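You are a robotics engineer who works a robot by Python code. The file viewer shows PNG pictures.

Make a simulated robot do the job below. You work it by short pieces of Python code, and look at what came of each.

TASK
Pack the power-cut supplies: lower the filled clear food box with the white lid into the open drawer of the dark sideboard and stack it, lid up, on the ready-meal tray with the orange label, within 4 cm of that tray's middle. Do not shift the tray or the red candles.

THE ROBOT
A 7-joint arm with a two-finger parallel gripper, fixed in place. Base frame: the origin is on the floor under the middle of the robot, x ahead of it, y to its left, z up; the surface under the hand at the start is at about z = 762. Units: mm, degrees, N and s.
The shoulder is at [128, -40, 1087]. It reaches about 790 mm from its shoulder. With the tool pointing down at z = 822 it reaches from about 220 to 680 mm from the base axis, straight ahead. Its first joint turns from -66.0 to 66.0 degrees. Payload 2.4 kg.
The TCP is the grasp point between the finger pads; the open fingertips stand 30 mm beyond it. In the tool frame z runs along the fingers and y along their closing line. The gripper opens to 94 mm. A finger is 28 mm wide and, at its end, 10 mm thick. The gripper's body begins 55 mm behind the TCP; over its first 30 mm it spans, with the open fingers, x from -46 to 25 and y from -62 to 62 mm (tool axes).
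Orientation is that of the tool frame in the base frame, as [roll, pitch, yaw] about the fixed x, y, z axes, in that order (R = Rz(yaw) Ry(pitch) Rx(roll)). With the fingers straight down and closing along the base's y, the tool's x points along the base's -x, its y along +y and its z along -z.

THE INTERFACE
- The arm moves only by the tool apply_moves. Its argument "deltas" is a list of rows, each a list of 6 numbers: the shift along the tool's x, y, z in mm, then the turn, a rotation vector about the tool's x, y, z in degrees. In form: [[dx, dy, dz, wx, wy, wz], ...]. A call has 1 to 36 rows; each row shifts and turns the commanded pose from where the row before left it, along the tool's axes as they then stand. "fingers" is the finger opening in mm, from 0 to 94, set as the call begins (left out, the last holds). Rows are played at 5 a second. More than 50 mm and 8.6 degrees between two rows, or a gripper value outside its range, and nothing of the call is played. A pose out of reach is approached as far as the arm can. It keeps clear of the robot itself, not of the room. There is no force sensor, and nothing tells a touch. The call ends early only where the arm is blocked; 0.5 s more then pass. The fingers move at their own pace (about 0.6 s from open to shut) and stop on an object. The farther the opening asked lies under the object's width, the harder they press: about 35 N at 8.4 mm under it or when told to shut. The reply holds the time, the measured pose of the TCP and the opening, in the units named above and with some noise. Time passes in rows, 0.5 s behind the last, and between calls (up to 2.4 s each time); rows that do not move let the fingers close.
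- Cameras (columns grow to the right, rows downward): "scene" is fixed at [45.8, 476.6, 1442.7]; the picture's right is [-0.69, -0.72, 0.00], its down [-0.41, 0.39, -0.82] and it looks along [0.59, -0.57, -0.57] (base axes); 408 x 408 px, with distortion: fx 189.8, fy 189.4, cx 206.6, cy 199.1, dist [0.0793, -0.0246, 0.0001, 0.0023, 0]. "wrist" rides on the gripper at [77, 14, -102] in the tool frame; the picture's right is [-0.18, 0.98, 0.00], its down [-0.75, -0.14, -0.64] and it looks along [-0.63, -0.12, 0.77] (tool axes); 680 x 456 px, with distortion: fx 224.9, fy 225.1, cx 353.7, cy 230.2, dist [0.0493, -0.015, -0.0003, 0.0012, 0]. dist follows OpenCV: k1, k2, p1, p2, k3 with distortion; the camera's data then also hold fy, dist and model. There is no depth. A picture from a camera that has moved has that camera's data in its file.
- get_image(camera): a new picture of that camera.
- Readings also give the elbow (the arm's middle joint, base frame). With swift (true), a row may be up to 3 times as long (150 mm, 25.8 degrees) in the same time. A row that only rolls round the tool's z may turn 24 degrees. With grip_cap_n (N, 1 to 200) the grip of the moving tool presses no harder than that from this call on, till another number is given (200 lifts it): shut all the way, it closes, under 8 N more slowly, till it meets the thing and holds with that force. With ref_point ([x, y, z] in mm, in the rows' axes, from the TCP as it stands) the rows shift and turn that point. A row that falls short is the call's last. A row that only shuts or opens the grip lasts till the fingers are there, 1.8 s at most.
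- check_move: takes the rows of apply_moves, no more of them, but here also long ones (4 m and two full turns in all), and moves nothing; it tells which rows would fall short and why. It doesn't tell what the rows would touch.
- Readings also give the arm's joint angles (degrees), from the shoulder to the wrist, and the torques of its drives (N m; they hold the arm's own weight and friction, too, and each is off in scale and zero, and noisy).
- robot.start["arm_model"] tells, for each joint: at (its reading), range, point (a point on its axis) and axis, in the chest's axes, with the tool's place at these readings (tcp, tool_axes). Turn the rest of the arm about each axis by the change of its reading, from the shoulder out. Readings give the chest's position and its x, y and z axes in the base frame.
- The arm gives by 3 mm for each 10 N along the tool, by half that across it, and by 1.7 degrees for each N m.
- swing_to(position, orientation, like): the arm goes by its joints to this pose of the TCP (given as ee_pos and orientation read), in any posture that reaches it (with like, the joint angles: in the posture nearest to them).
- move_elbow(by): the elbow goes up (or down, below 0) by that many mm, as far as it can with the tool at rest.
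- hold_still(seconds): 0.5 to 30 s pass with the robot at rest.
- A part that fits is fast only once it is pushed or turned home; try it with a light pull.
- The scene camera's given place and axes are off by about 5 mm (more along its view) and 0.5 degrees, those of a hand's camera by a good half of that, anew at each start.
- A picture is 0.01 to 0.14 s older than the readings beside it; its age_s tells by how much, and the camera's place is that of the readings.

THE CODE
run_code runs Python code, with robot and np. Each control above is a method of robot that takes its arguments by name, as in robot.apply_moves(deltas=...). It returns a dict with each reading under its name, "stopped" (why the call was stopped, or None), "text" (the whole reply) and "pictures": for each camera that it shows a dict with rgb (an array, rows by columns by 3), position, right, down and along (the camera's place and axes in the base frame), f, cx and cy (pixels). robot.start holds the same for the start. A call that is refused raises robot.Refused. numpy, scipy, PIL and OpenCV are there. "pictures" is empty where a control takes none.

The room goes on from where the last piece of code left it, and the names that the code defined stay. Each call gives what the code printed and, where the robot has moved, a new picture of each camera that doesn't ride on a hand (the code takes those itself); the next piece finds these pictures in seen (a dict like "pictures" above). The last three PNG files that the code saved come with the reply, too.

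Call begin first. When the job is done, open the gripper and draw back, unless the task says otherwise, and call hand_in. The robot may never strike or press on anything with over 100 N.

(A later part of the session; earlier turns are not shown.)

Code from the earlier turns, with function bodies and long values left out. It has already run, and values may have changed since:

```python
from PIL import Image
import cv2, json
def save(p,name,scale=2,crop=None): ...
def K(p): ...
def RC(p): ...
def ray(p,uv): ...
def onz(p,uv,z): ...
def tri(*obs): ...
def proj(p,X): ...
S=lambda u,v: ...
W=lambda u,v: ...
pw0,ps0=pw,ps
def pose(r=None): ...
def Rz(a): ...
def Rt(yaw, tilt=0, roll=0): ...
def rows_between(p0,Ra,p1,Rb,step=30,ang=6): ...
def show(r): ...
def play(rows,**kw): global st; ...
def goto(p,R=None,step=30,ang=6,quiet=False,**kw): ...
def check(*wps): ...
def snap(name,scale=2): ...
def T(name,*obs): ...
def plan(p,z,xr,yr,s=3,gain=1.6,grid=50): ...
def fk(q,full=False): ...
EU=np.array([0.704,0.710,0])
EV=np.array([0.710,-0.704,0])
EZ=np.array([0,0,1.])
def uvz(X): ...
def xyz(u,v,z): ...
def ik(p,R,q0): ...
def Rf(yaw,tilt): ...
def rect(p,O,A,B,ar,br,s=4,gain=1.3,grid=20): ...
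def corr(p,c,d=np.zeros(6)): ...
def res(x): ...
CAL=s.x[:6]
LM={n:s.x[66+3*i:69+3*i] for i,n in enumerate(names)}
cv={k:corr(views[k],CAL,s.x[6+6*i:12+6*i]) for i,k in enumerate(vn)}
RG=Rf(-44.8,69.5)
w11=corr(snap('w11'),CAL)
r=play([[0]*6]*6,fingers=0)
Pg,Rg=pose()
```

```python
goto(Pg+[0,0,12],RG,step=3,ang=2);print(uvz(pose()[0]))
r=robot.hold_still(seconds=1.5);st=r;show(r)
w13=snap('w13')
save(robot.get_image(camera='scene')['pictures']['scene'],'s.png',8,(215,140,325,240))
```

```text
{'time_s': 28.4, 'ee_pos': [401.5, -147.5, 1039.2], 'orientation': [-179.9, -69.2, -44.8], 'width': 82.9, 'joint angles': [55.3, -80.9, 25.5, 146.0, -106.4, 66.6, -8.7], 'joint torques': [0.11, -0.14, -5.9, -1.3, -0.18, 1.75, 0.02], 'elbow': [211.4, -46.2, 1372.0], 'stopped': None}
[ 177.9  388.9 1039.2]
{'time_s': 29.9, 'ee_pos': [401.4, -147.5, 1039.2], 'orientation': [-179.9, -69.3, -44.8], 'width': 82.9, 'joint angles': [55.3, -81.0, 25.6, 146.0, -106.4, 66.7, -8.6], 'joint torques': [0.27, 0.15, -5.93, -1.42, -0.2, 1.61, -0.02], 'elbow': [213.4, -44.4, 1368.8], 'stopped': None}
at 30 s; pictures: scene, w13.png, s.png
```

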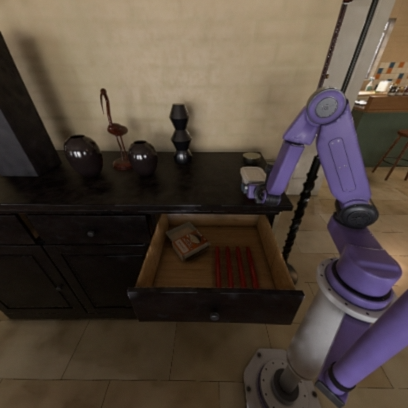

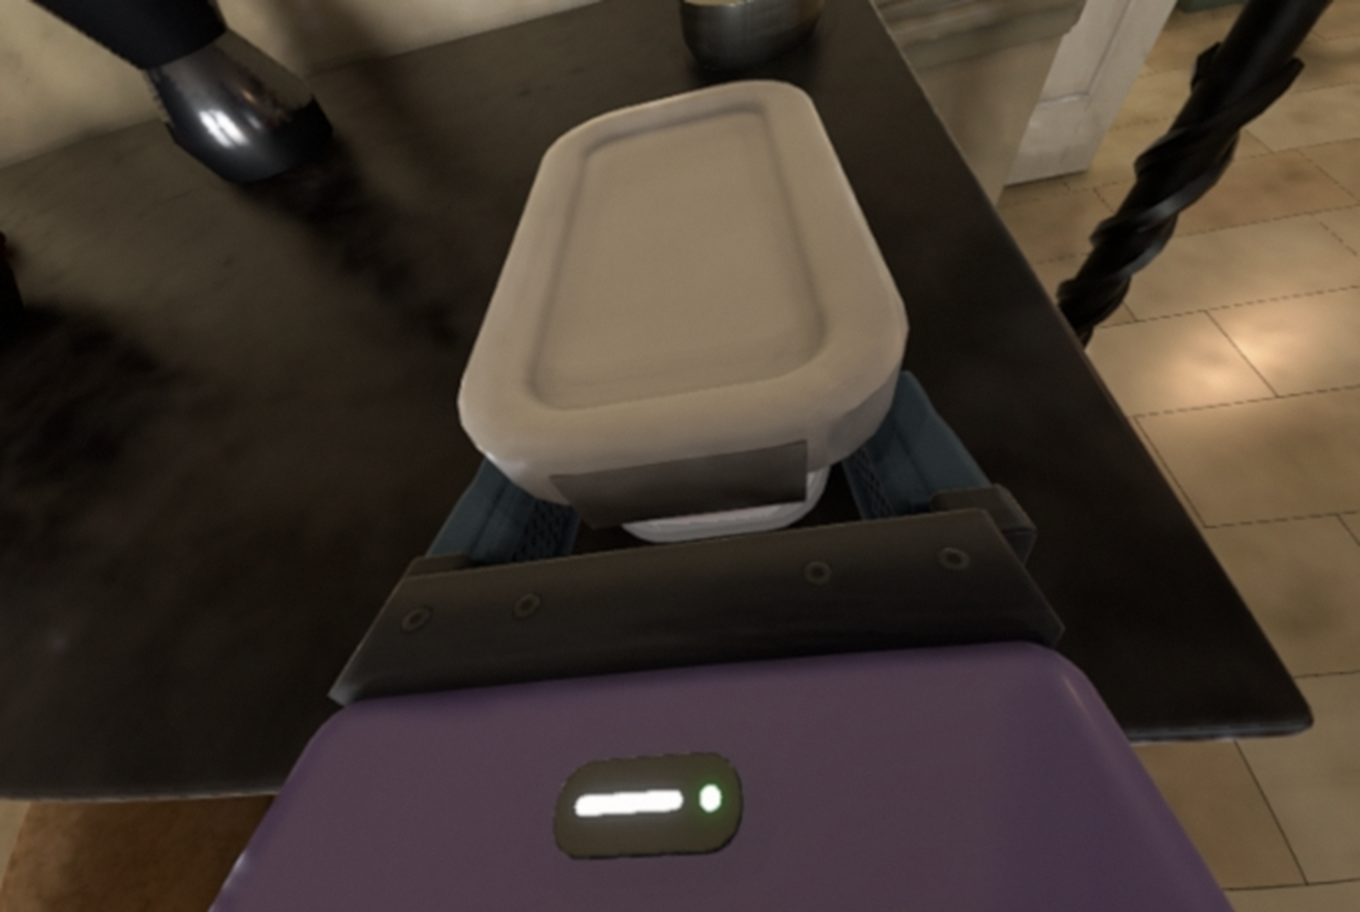

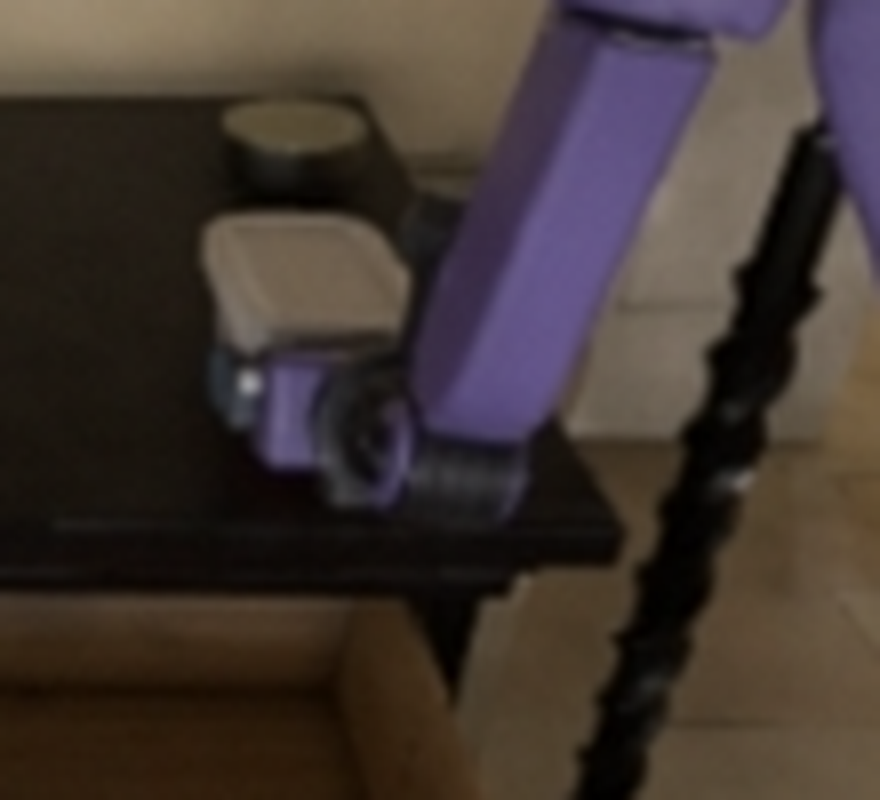

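```python
goto(Pg+[0,0,2],RG,step=3,ang=2);print(uvz(pose()[0]))
q0=np.array(st['joint angles'])
for u in(180,230,270,320):
    print(u,check((xyz(u,333,1029),RG),(xyz(u,335,1034),Rf(-44.8,90)),(xyz(u,352,1034),Rf(-44.8,90))),ik(xyz(u,352,1034),Rf(-44.8,90),q0))
TC=np.array([562,104,802.])
for yaw in(-30,-20,-8.5,10):
    d=Rz(yaw)@[1,0,0];P=TC-37*d+[0,0,36]
    q,e=ik(P,Rf(yaw,90),q0);print(yaw,q,e,uvz(fk(q,True)[2][[3,5]]).ravel(),check((xyz(330,230,1080),Rf(yaw,90)),(P,Rf(yaw,90))))
```

```text
{'time_s': 31.1, 'ee_pos': [402.8, -147.6, 1029.3], 'orientation': [180.0, -69.9, -45.2], 'width': 82.9, 'joint angles': [55.3, -81.3, 28.9, 145.5, -106.8, 68.2, -5.8], 'joint torques': [0.24, 0.15, -5.46, -1.03, -0.04, 1.24, 0.01], 'elbow': [223.5, -39.6, 1363.0], 'stopped': None}
[ 178.8  389.9 1029.3]
180 every row is in reach (array([ 54.5, -93.6,  46.2, 144.5, -96. ,  91.1,  10.7]), np.float64(7.742037837734629e-05))
230 every row is in reach (array([ 48.2, -88.6,  46. , 137.1, -94.8,  90.3,   3.1]), np.float64(6.312334156022151e-05))
270 every row is in reach (array([ 43.8, -84.8,  46.7, 130.6, -94.2,  89.8,  -2.7]), np.float64(6.25895150829445e-05))
320 every row is in reach (array([ 38.7, -80.1,  48.4, 121.8, -93.8,  89.3,  -9.8]), np.float64(7.414862450423531e-05))
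-30 [  21.6  -70.7   88.9   82.4 -100.7   88.4   -8.5] 0.00020019798202044206 [ 343.1  103.1 1099.7  409.7   98.6  838. ] every row is in reach
-20 [  28.8  -76.8   88.    88.4 -111.9   88.6   -3.3] 0.00016644754556418103 [ 327.9  114.5 1104.6  371.1  112.4  838. ] every row is in reach
-8.5 [  36.7  -81.3   87.4   93.9 -126.9   90.8    1. ] 0.0001481182778836376 [ 310.3  136.  1107.3  330.5  136.3  838. ] every row is in reach
10 [  47.9  -81.9   87.3   98.6 -155.8   95.3    2.4] 0.00016841237139040205 [ 278.7  190.3 1108.1  277.6  190.2  838. ] would fall short: row 2, 3 (row 2: joint 1, 4 at its end (1 is at the shoulder); short by 41.0 mm and 11.0 degrees; another posture of the arm reaches the last pose)
at 31 s; pictures: scene
```

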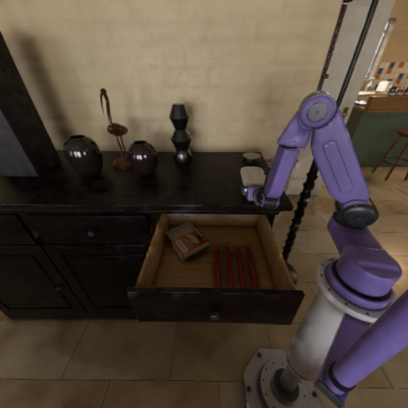

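```python
goto(xyz(210,336,1030),RG,step=6,ang=2);print(uvz(pose()[0]))
goto(xyz(210,336,1027),RG,step=2,ang=2);print(uvz(pose()[0]))
r=play([[0]*6]*5,fingers=94);show(r)
w14=corr(snap('w14'),CAL)
Image.fromarray(rect(w14,1067*EZ,-EU,EV,(-290,-130),(280,500),4,gain=1)).save('plan.png')
```

```text
{'time_s': 34.2, 'ee_pos': [386.8, -87.7, 1029.8], 'orientation': [179.8, -69.3, -44.5], 'width': 78.8, 'joint angles': [54.4, -94.8, 29.4, 141.7, -91.6, 68.9, -9.5], 'joint torques': [-0.09, 0.15, -5.56, -0.63, -0.15, 1.09, 0.0], 'elbow': [204.0, 1.0, 1360.2], 'stopped': None}
[ 210.   336.4 1029.8]
{'time_s': 34.9, 'ee_pos': [386.8, -87.7, 1029.6], 'orientation': [-179.9, -70.0, -44.8], 'width': 78.8, 'joint angles': [54.4, -95.0, 29.8, 141.8, -91.7, 69.4, -8.9], 'joint torques': [-0.07, -0.61, -2.88, 0.98, 0.48, -1.12, 0.08], 'elbow': [204.2, 0.8, 1357.9], 'stopped': None}
[ 210.   336.4 1029.6]
{'time_s': 36.5, 'ee_pos': [388.2, -87.9, 1027.3], 'orientation': [-179.9, -69.5, -44.8], 'width': 93.8, 'joint angles': [54.5, -95.0, 30.1, 141.8, -91.8, 69.0, -8.6], 'joint torques': [0.2, 0.22, -5.52, -0.85, -0.15, 1.06, -0.01], 'elbow': [206.1, 2.2, 1357.6], 'stopped': None}
at 37 s; pictures: scene, w14.png, plan.png
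```

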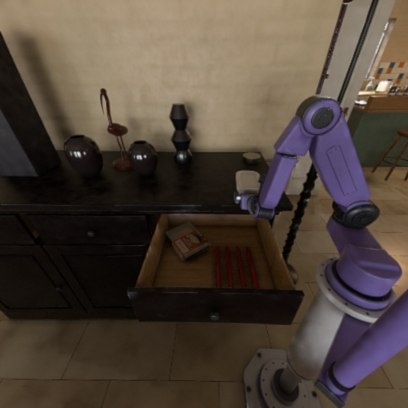

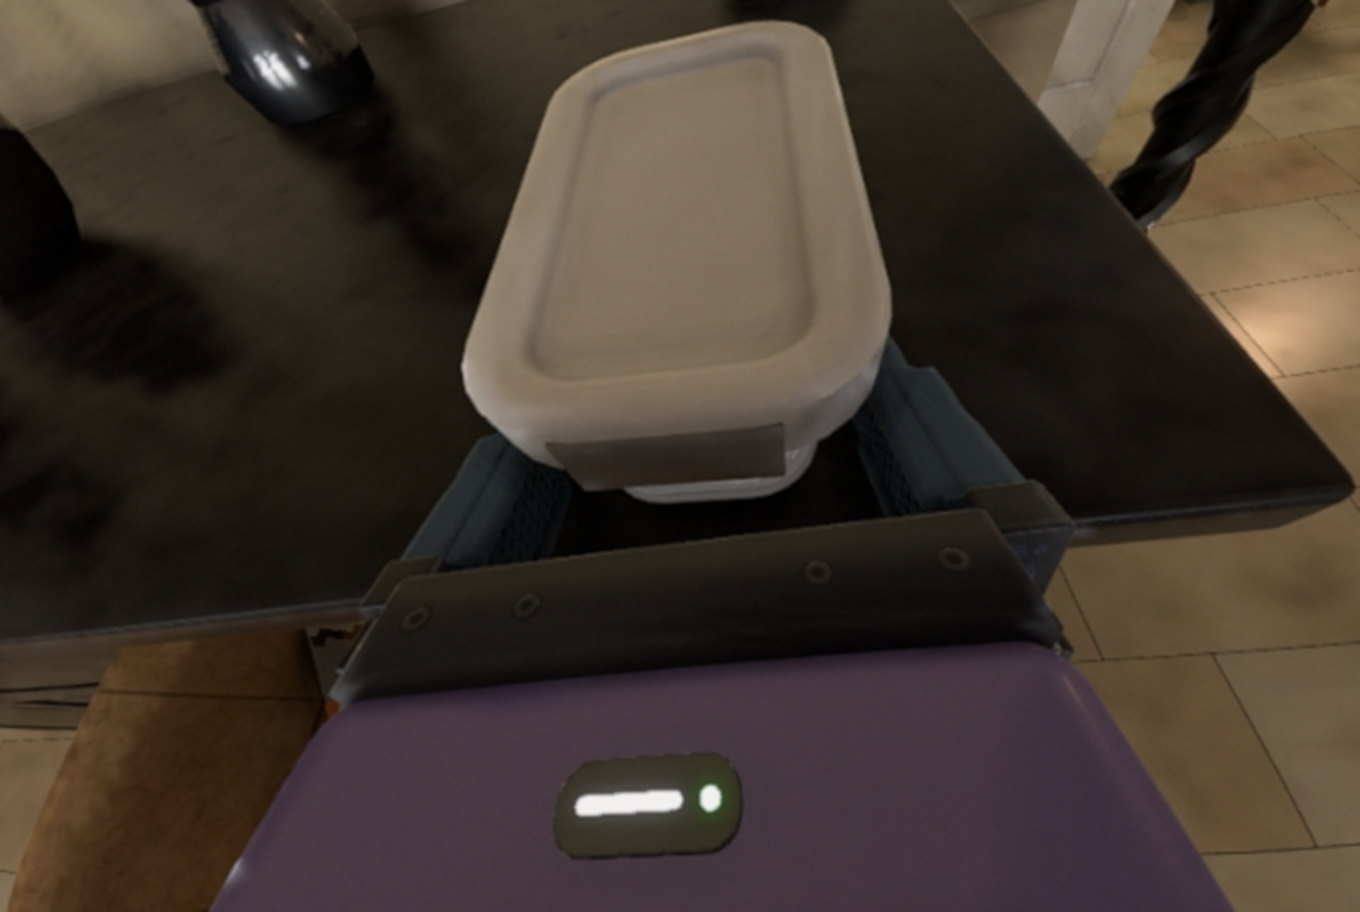

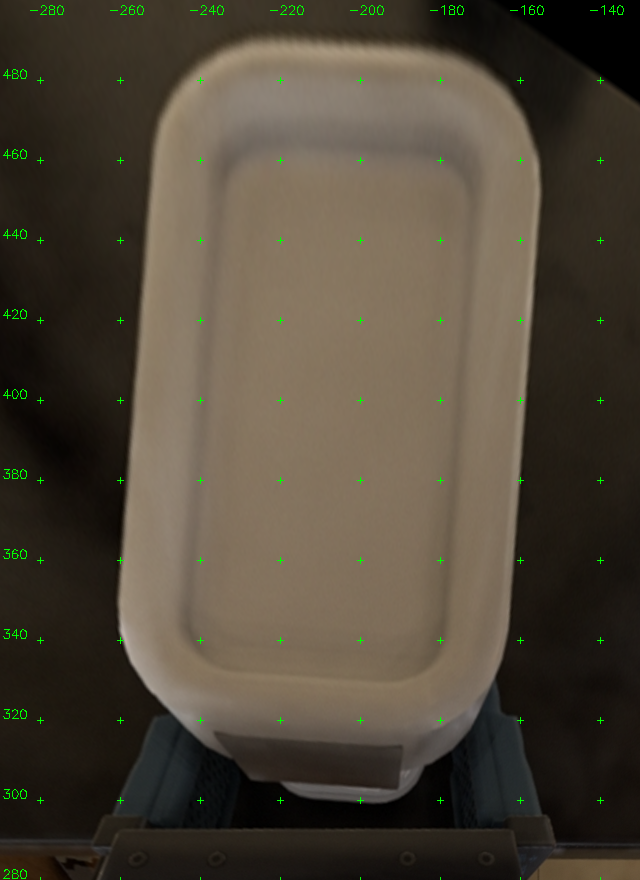

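```python
RH=Rf(-49,90)
print(check((xyz(212.4,337,1031),RH),(xyz(210.8,359,1031),RH)))
goto(xyz(212.4,337,1031),RH,step=3,ang=2.5);print(uvz(pose()[0]))
w15=corr(snap('w15'),CAL)
Image.fromarray(rect(w15,1067*EZ,-EU,EV,(-290,-130),(280,500),4,gain=1)).save('plan.png')
```

```text
every row is in reach
{'time_s': 38.7, 'ee_pos': [386.8, -87.1, 1030.9], 'orientation': [77.4, -90.0, 53.6], 'width': 93.8, 'joint angles': [52.3, -96.2, 46.7, 136.1, -87.0, 89.9, 2.6], 'joint torques': [-0.03, 0.4, -6.67, 0.04, 0.06, 1.1, -0.03], 'elbow': [247.0, 53.8, 1301.6], 'stopped': None}
[ 210.5  335.9 1030.9]
at 39 s; pictures: scene, w15.png, plan.png
```

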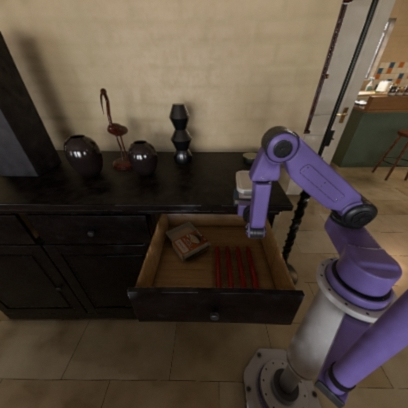

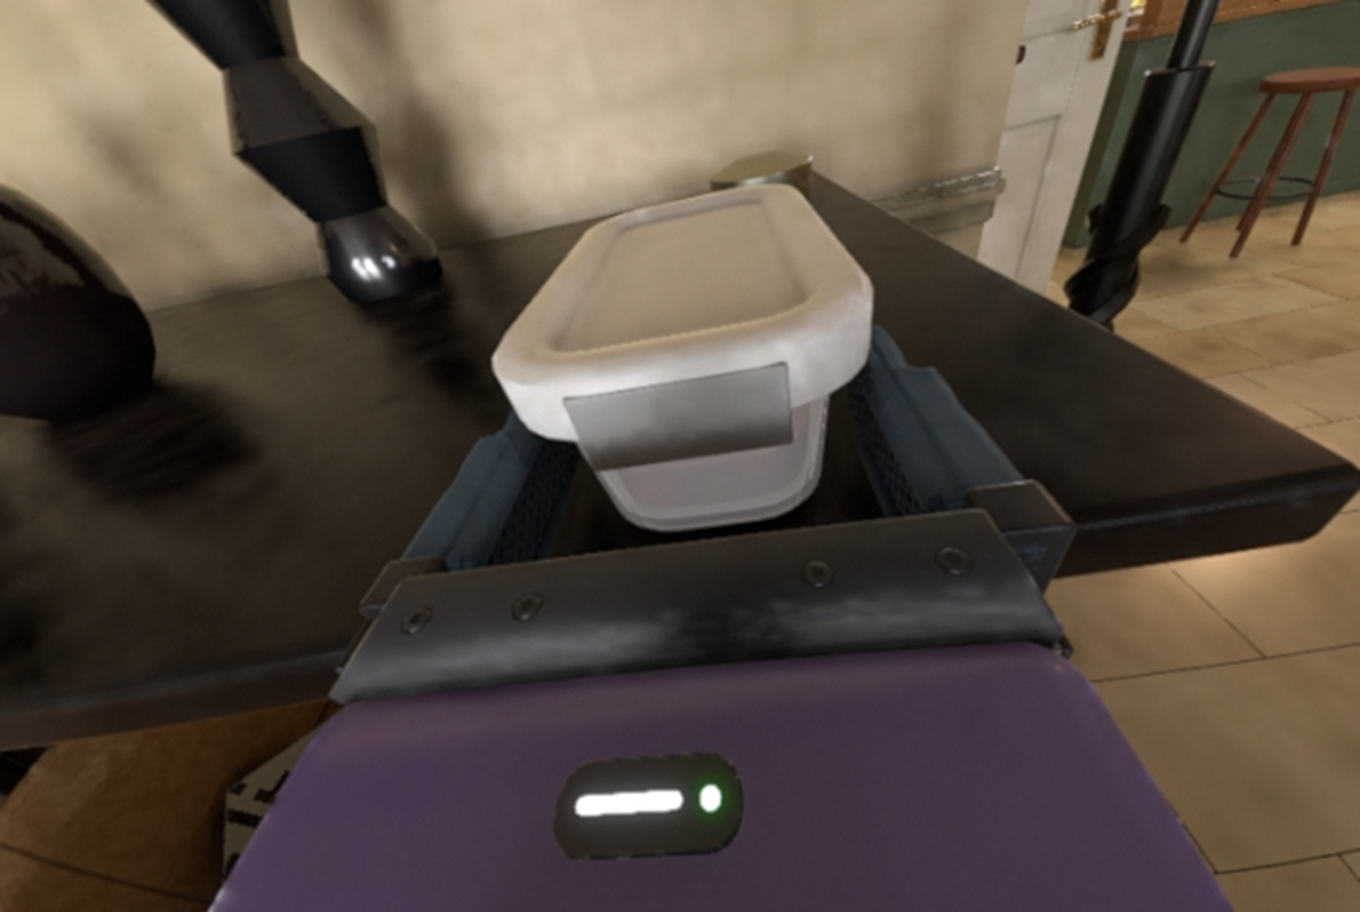

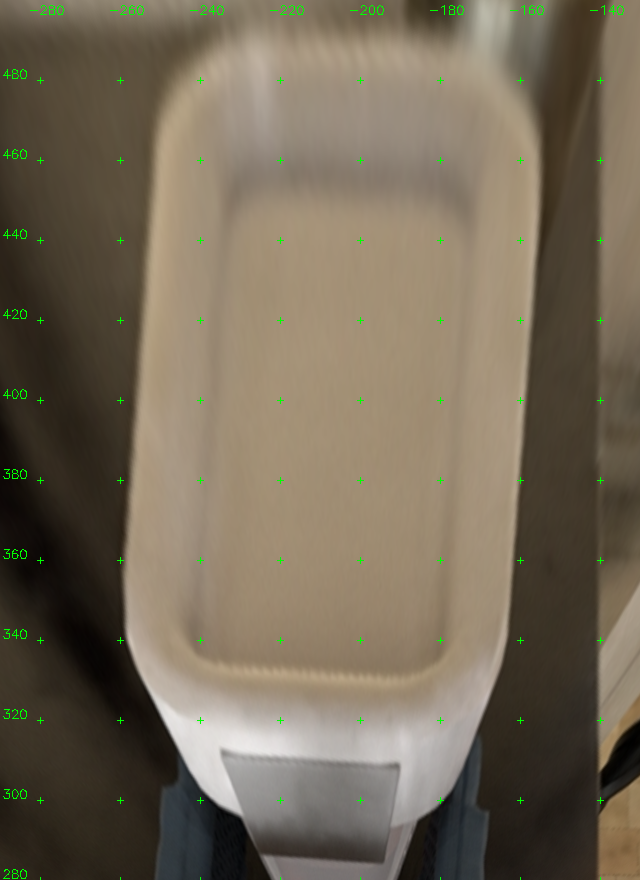

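```python
goto(xyz(210.3,358.5,1031),RH,step=4,ang=2.5);print(uvz(pose()[0]))
r=play([[0]*6]*3,fingers=84);show(r)
r=play([[0]*6]*6,fingers=0);show(r);print(uvz(pose()[0]))
w16=corr(snap('w16'),CAL); Pg,Rg=pose()
goto(Pg+[0,0,12],RH,step=3,ang=2);print(uvz(pose()[0]))
r=robot.hold_still(seconds=1.5);st=r;show(r)
w17=corr(snap('w17'),CAL)
```

```text
{'time_s': 40.2, 'ee_pos': [402.2, -101.1, 1029.6], 'orientation': [104.3, -89.9, 26.6], 'width': 93.8, 'joint angles': [53.8, -92.7, 46.8, 135.0, -92.1, 90.0, 1.7], 'joint torques': [0.42, 0.25, -6.39, -0.15, 0.0, 1.19, 0.02], 'elbow': [258.1, 37.3, 1299.2], 'stopped': None}
[ 211.4  356.7 1029.6]
{'time_s': 41.4, 'ee_pos': [402.1, -101.2, 1029.7], 'orientation': [107.5, -90.0, 23.5], 'width': 84.1, 'joint angles': [53.8, -92.7, 46.8, 135.0, -92.1, 90.0, 1.8], 'joint torques': [0.04, 0.06, -6.38, -0.21, -0.08, 1.13, -0.01], 'elbow': [258.1, 37.3, 1299.2], 'stopped': None}
{'time_s': 43.2, 'ee_pos': [402.0, -101.3, 1029.7], 'orientation': [91.4, -89.9, 39.6], 'width': 83.2, 'joint angles': [53.8, -92.7, 46.8, 135.0, -92.1, 90.1, 1.7], 'joint torques': [0.18, 0.29, -6.22, -0.5, 0.08, 1.21, 0.05], 'elbow': [258.1, 37.3, 1299.2], 'stopped': None}
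[ 211.1  356.7 1029.7]
{'time_s': 44.3, 'ee_pos': [401.0, -101.9, 1043.3], 'orientation': [166.1, -90.0, -35.0], 'width': 83.2, 'joint angles': [53.6, -92.4, 43.7, 136.4, -92.2, 89.9, 0.0], 'joint torques': [0.18, 0.3, -6.85, -0.26, -0.05, 2.02, -0.01], 'elbow': [251.0, 28.2, 1310.7], 'stopped': None}
[ 210.   356.4 1043.3]
{'time_s': 45.8, 'ee_pos': [401.1, -101.8, 1043.1], 'orientation': [158.8, -89.9, -27.9], 'width': 83.2, 'joint angles': [53.6, -92.4, 43.8, 136.3, -92.2, 89.9, 0.0], 'joint torques': [0.1, 0.28, -6.99, -0.31, 0.01, 1.92, -0.01], 'elbow': [251.0, 28.2, 1310.7], 'stopped': None}
at 46 s; pictures: scene, w16.png, w17.png
```

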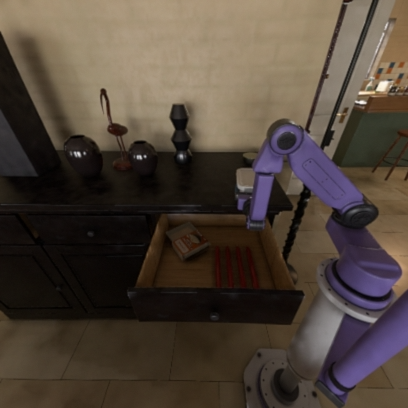

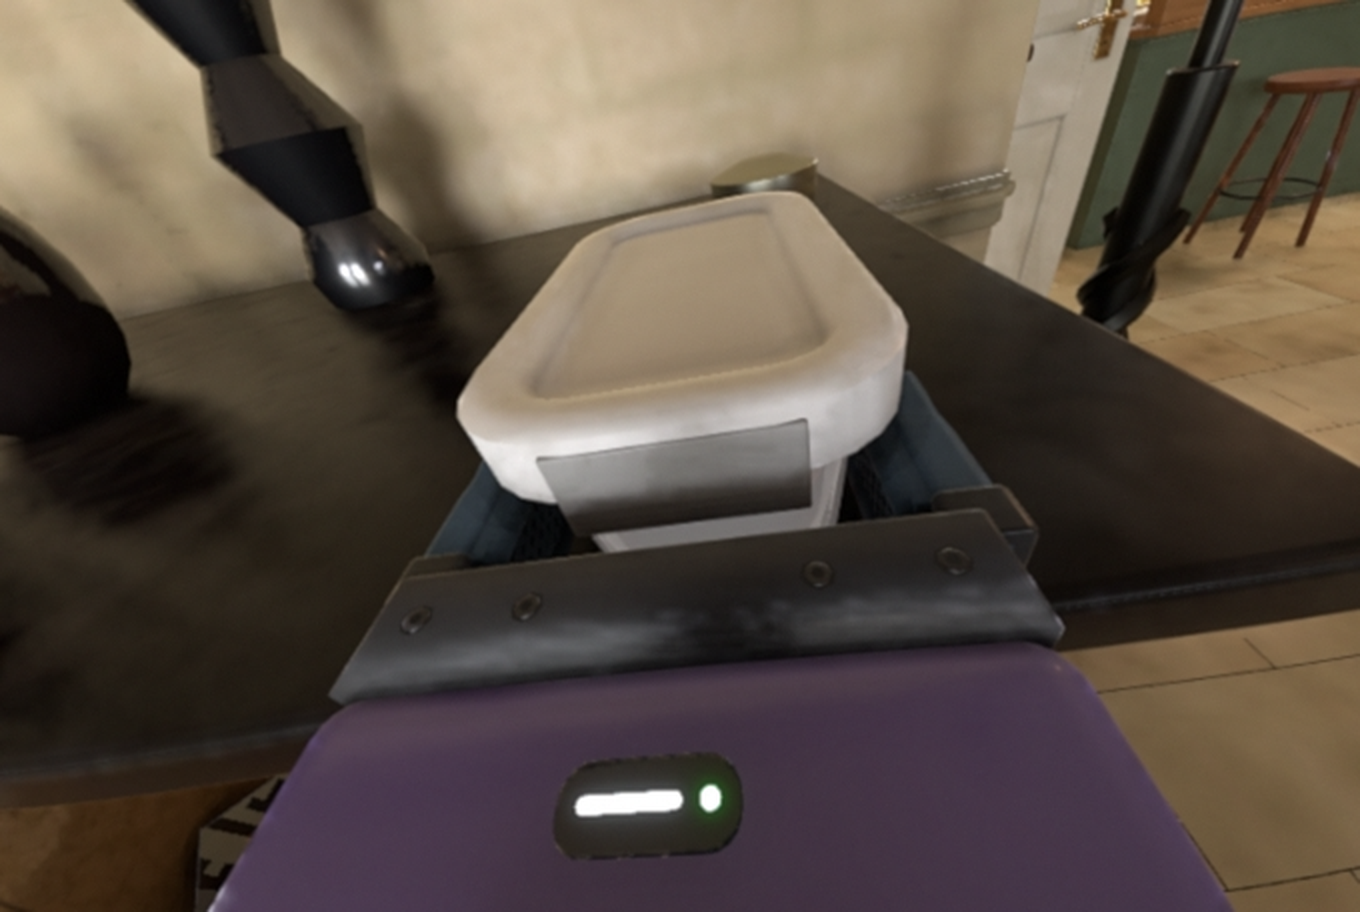

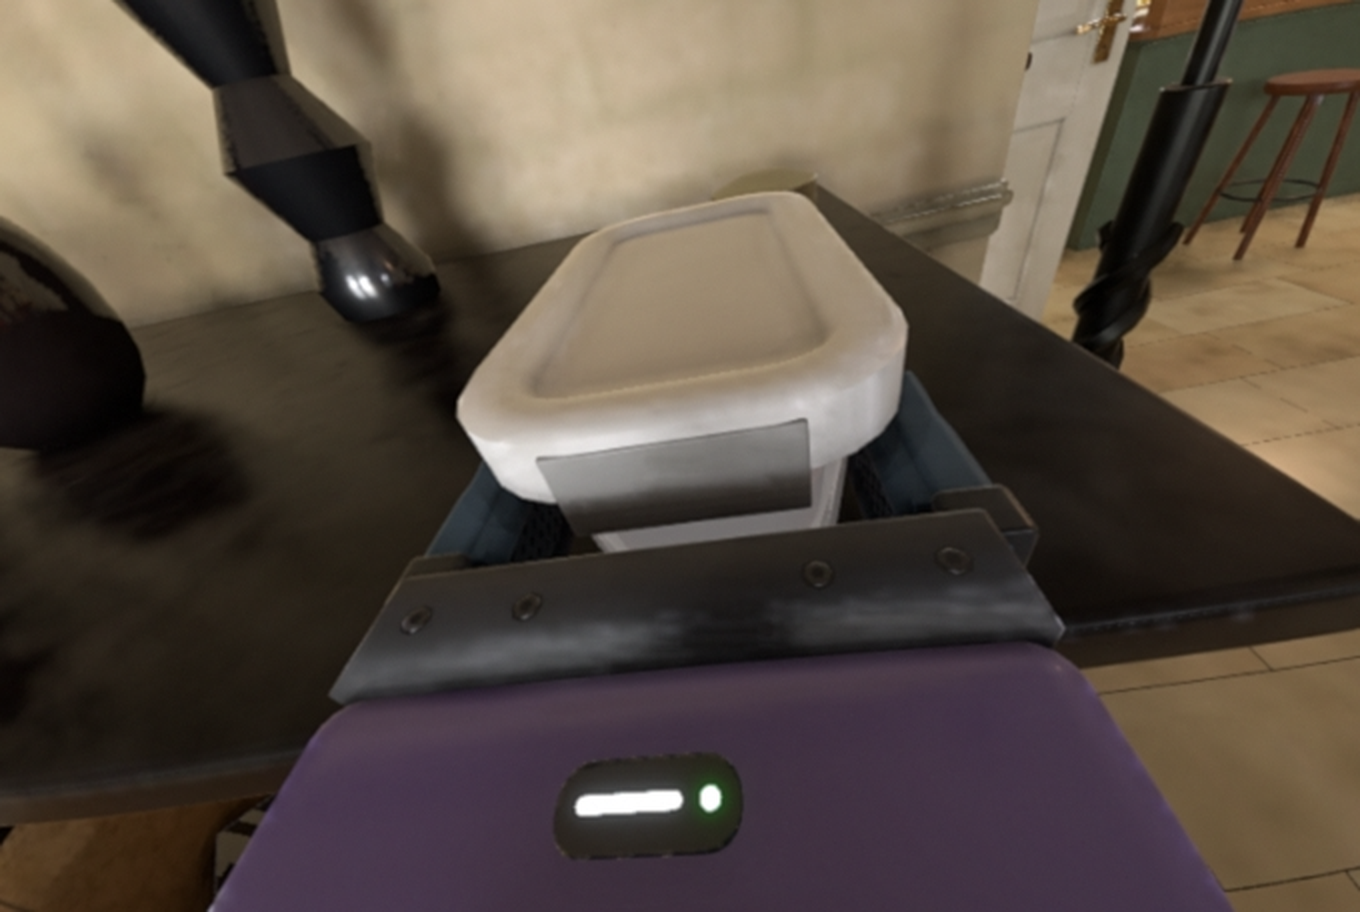

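```python
c0,c1_,c2=cv['w0'],cv['w1'],cv['w2']
print('floor FL',uvz(onz(c0,W(1042,128),762)),'floor L',uvz(onz(c0,W(865,320),762)),uvz(onz(c1_,W(853,100),762)),uvz(onz(c2,W(852,130),762)))
print('floor R',uvz(onz(c0,W(520,97),762)),uvz(onz(c1_,W(305,143),762)),uvz(onz(c2,W(285,253),762)),'back',uvz(onz(c2,W(414,367),762)),uvz(onz(c2,W(836,295),762)))
for z in(880,890,900,910):
    print(z,'Ltop',uvz(onz(c0,W(1148,146),z)),uvz(onz(c0,W(922,358),z)),uvz(onz(c2,W(945,170),z)),'Rtop',uvz(onz(c0,W(447,100),z)),uvz(onz(c1_,W(190,213),z)),uvz(onz(c2,W(200,383),z)))
for z in(900,905,915,925):
    print(z,'front',uvz(onz(c0,W(1178,148),z)),uvz(onz(c0,W(1195,131),z)),uvz(onz(c0,W(1115,0),z)),uvz(onz(ps0,S(90,793),z)),uvz(onz(ps0,S(965,803),z)))
print('candle1 end',uvz(onz(c0,W(828,5),773)))
im=np.hstack([rect(p,762*EZ,-EU,EV,(-640,-80),(-30,480),1.3,gain=1.6,grid=50) for p in(c0,ps0)])
Image.fromarray(im).save('plan.png')
save(robot.get_image(camera='scene')['pictures']['scene'],'s.png',7,(200,110,340,260))
```

```text
floor FL [585.  26. 762.] floor L [587.4 269.4 762. ] [585.6 244.1 762. ] [585.1 310.4 762. ]
floor R [125.5 305.1 762. ] [123. 186. 762.] [120.5 308.  762. ] back [122.9 448.8 762. ] [584.4 456.3 762. ]
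880 Ltop [608.8  15.2 880. ] [612.2 247.8 880. ] [605.3 281.6 880. ] Rtop [106.8 316.4 880. ] [ 97.4 190.5 880. ] [ 83.8 325.5 880. ]
890 Ltop [601.7  18.7 890. ] [605.  246.5 890. ] [600.6 275.4 890. ] Rtop [110.3 313.6 890. ] [107.8 188.5 890. ] [ 99.9 317.5 890. ]
900 Ltop [594.6  22.2 900. ] [597.8 245.1 900. ] [595.9 269.1 900. ] Rtop [113.7 310.8 900. ] [118.3 186.5 900. ] [115.9 309.6 900. ]
910 Ltop [587.5  25.8 910. ] [590.7 243.8 910. ] [591.3 262.9 910. ] Rtop [117.2 308.  910. ] [128.8 184.4 910. ] [132.  301.6 910. ]
900 front [616.2   9.5 900. ] [614.9  -3.2 900. ] [485.4  -5.7 900. ] [609.9  18.8 900. ] [ 96.4  22.6 900. ]
905 front [612.4  11.4 905. ] [611.2  -1.2 905. ] [483.1  -3.6 905. ] [607.7  15.8 905. ] [ 98.9  19.6 905. ]
915 front [604.8  15.2 915. ] [603.6   2.9 915. ] [478.4   0.5 915. ] [603.3   9.9 915. ] [104.   13.6 915. ]
925 front [597.3  19.  925. ] [596.1   7.  925. ] [473.7   4.7 925. ] [598.9   4.  925. ] [109.    7.6 925. ]
candle1 end [335.5  85.6 773. ]
at 46 s; pictures: plan.png, s.png
```

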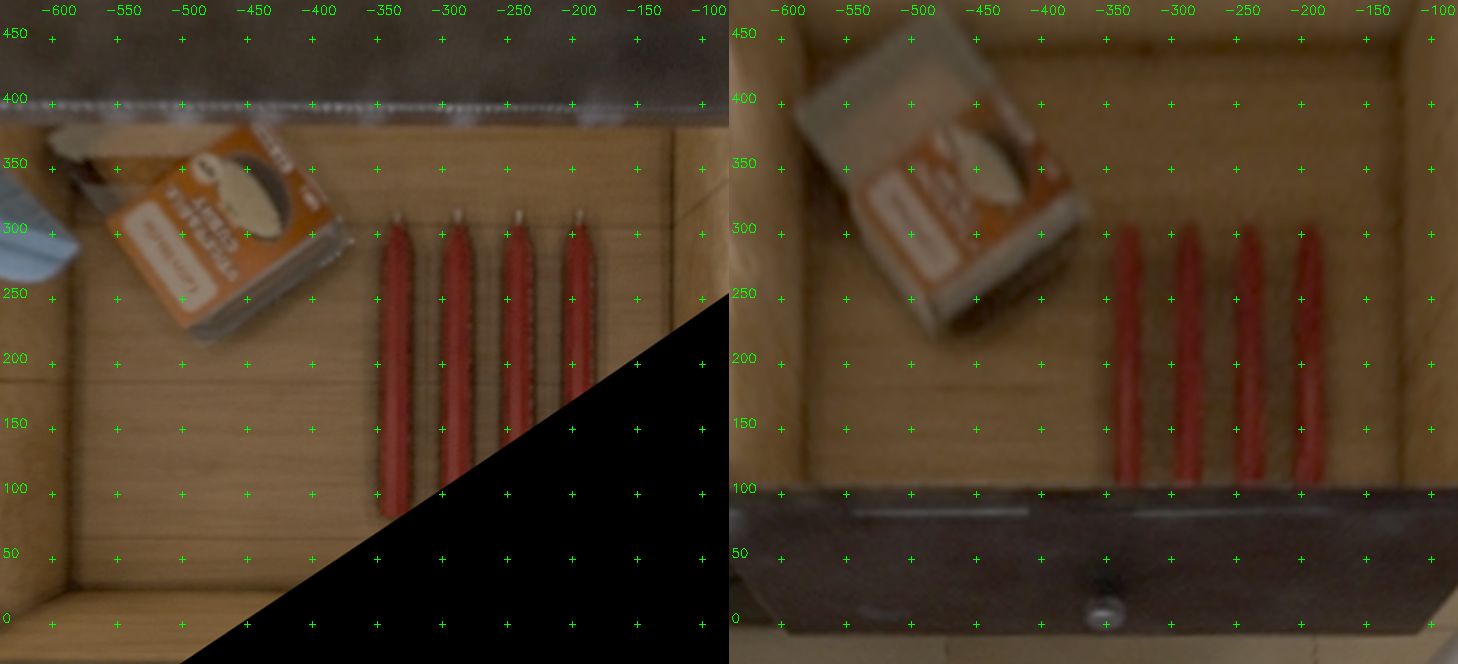

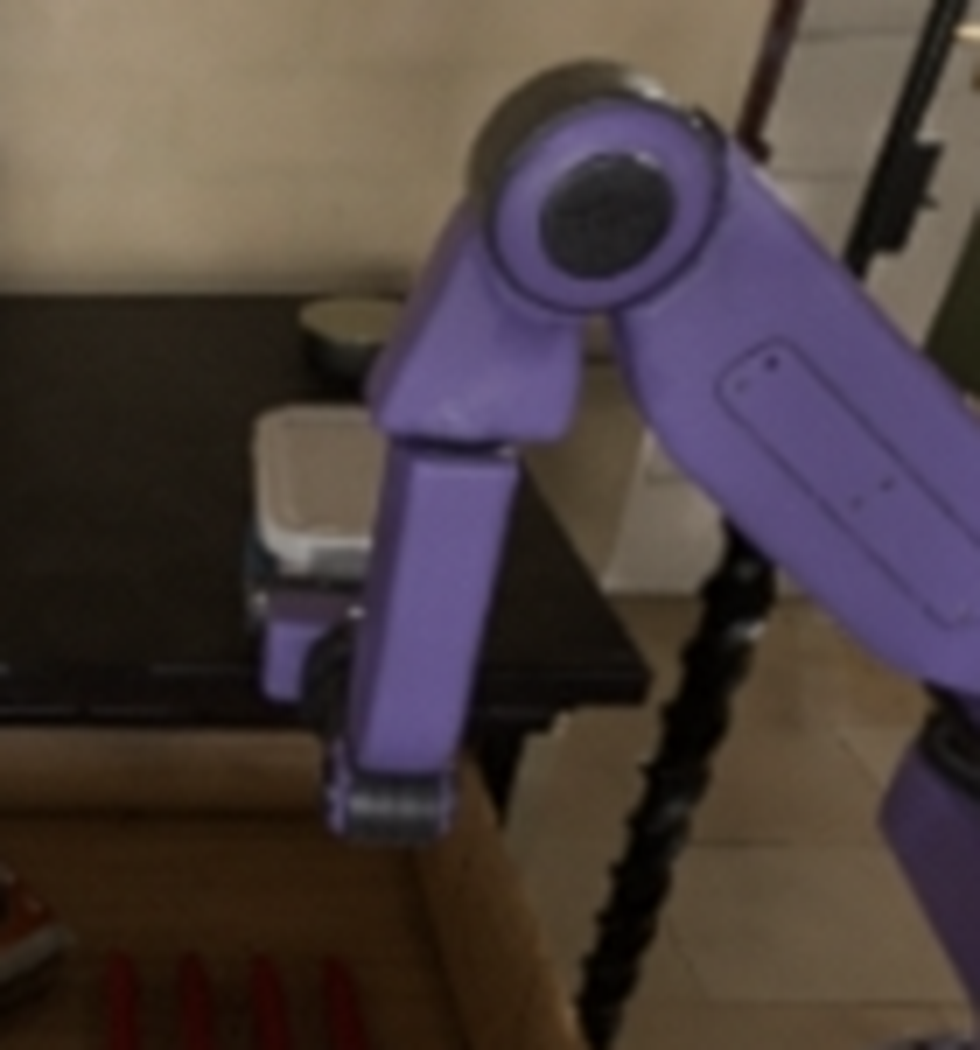

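```python
wps=[(xyz(210,356,1085),RH),(xyz(330,300,1100),Rf(-30,90)),(xyz(420,200,1100),Rf(10,88))]
print(check(*wps))
q=np.array(st['joint angles'])
for P,R in wps: q,e=ik(P,R,q);print(q,e)
def ov(p,pts,crop,scale,name,lines=()):
    im=np.array(Image.fromarray(np.asarray(p['rgb']).astype(np.uint8)).crop(crop).resize((int((crop[2]-crop[0])*scale),int((crop[3]-crop[1])*scale)),Image.LANCZOS))
    im=(255*(im/255.)**(1/1.4)).astype(np.uint8).copy()
    f=lambda X:tuple(int(round(a)) for a in (proj(p,X)[0]+.5-np.array(crop[:2]))*scale)
    for X in pts: cv2.circle(im,f(X),2,(0,255,0),-1)
    for L in lines:
        for a,b in zip(L[:-1],L[1:]): cv2.line(im,f(a),f(b),(0,255,0),1)
    Image.fromarray(im).save(name)
p,R=pose(robot.start)
L=[[p+R@[x,y,z] for x,y in[(-46,-45),(25,-45),(25,45),(-46,45),(-46,-45)]] for z in(-55,-85)]
ov(ps0,[p+R@[0,0,z] for z in(30,0,-135,-198)]+[p+R@[77,14,-102]],(195,45,275,175),8,'s.png',L)
```

```text
every row is in reach
[ 53.1 -92.3  33.8 138.5 -91.8  89.8  -7.7] 2.474733353307117e-05
[ 44.  -94.5  32.8 131.2 -99.2  87.4 -15.8] 1.826470874104988e-05
[  42.3  -98.3   29.5  136.4 -132.7   78.3  -10.3] 7.392160285259373e-05
at 46 s; pictures: scene, s.png
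```

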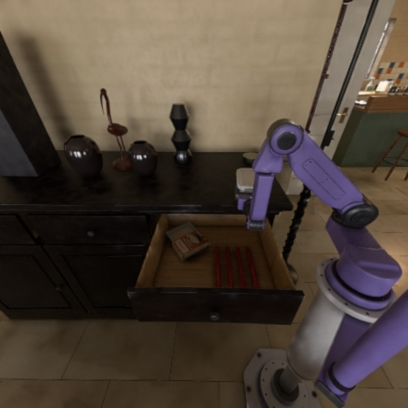

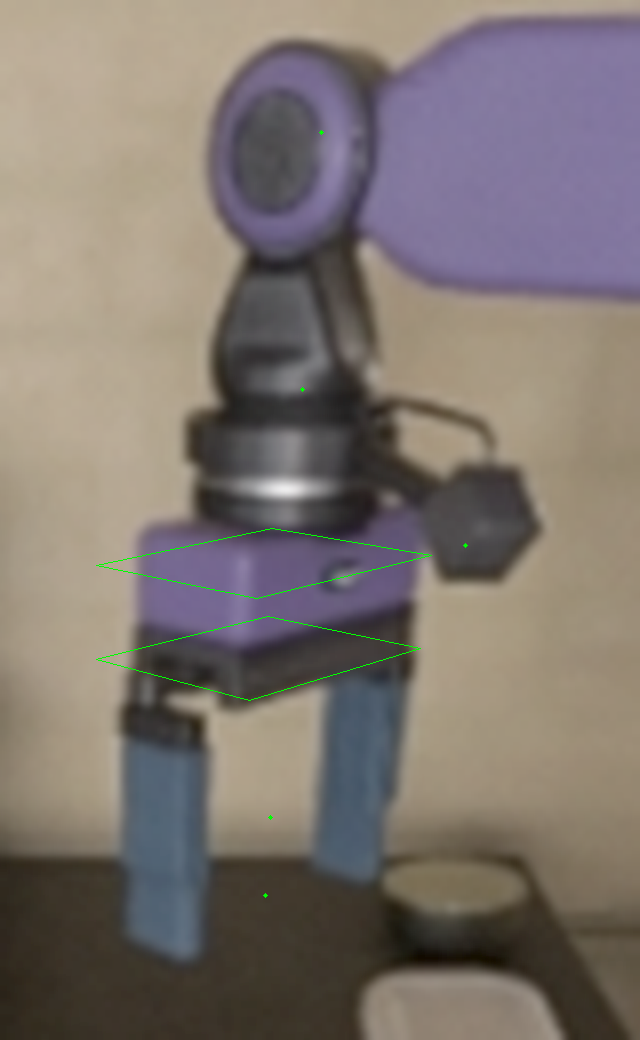

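```python
wps=[(xyz(210,356,1085),RH),(xyz(340,280,1130),Rf(-25,90)),(xyz(480,140,1200),Rf(25,90))]
print(check(*wps))
goto(*wps[0],step=10,ang=3)
goto(*wps[1],step=15,ang=3)
snap('w18')
print(check(wps[2]))
```

```text
every row is in reach
{'time_s': 47.2, 'ee_pos': [403.2, -101.9, 1084.4], 'orientation': [-151.5, -89.9, -77.7], 'width': 83.2, 'joint angles': [52.2, -91.2, 33.7, 138.8, -91.9, 89.8, -7.5], 'joint torques': [0.16, 0.29, -6.4, -0.89, -0.32, 2.0, 0.03], 'elbow': [227.2, 11.3, 1347.4], 'stopped': None}
{'time_s': 49.8, 'ee_pos': [437.9, 45.4, 1130.1], 'orientation': [-32.1, -89.8, -172.5], 'width': 83.2, 'joint angles': [44.9, -98.9, 26.1, 132.2, -100.4, 86.0, -21.3], 'joint torques': [0.29, 0.18, -6.86, -2.35, -0.7, 1.9, 0.01], 'elbow': [183.0, 29.9, 1371.2], 'stopped': None}
every row is in reach
at 50 s; pictures: scene, w18.png
```

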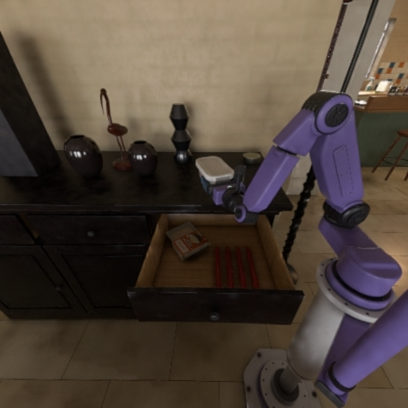

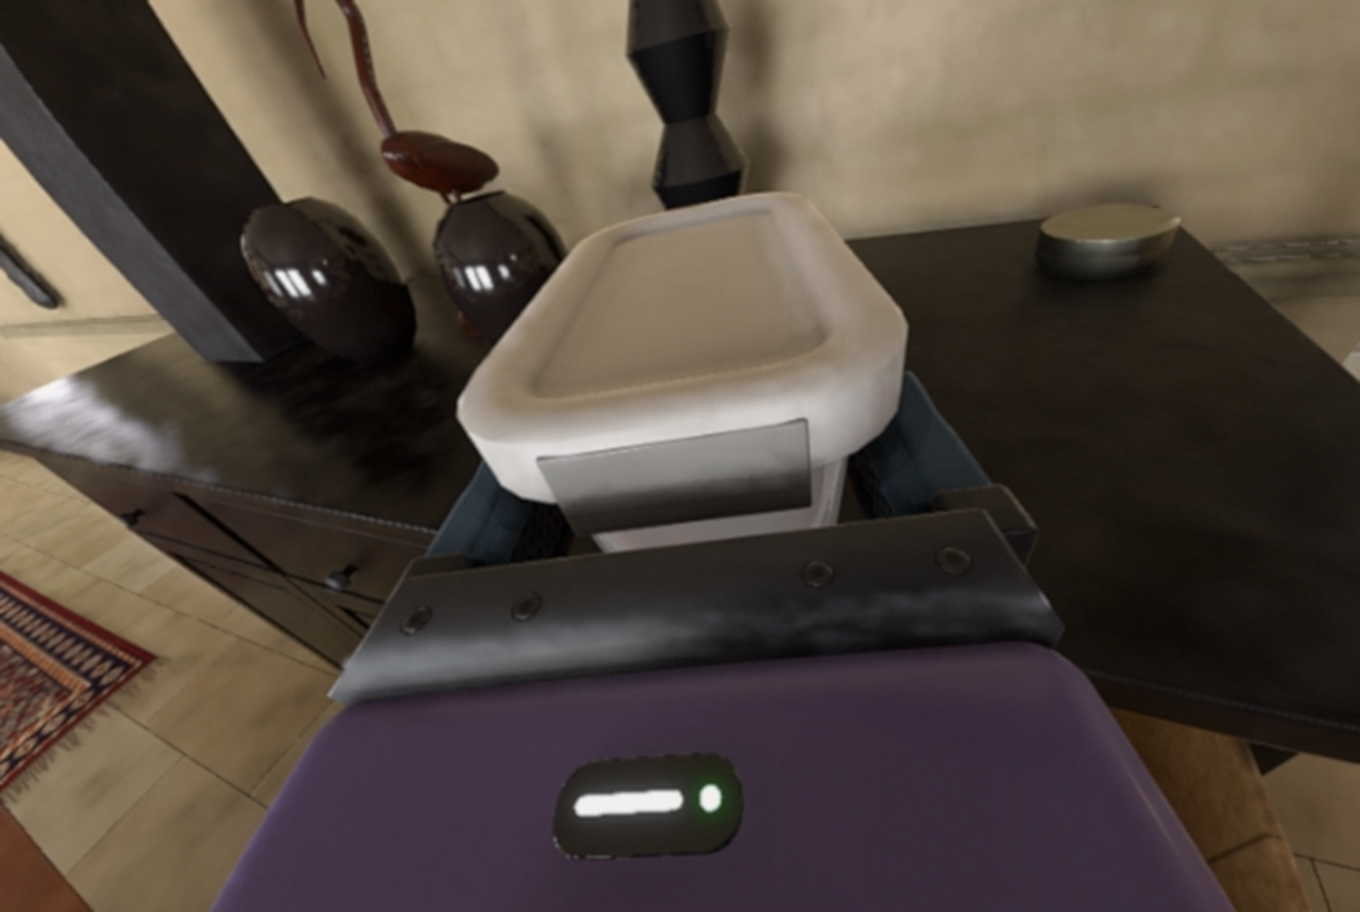

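```python
print(check((xyz(500,130,1270),Rf(20,90))))
goto(xyz(500,130,1270),Rf(20,90),step=18,ang=3.5)
ps=robot.get_image(camera='scene')['pictures']['scene']
p,R=pose()
c=proj(ps,p+R@[0,0,-50])[0].astype(int);crop=(c[0]-90,c[1]-60,c[0]+90,c[1]+50)
L=[[p+R@[x,y,z] for y,z in[(-45,-55),(45,-55),(45,-100),(-45,-100),(-45,-55)]] for x in(-46,)]
ov(ps,[p+R@[0,0,z] for z in(30,0,-135,-198)]+[p+R@[77,14,-102]],crop,7,'s.png',L);ov(ps,[],crop,7,'s2.png')
```

```text
every row is in reach
{'time_s': 53.3, 'ee_pos': [443.3, 265.6, 1269.3], 'orientation': [89.7, -89.5, 109.9], 'width': 83.2, 'joint angles': [31.7, -93.6, 8.9, 116.8, -122.7, 53.1, -43.7], 'joint torques': [-0.12, 0.4, -7.35, -5.54, -1.0, 1.48, 0.01], 'elbow': [147.7, -4.6, 1405.6], 'stopped': None}
at 53 s; pictures: scene, s.png, s2.png
```

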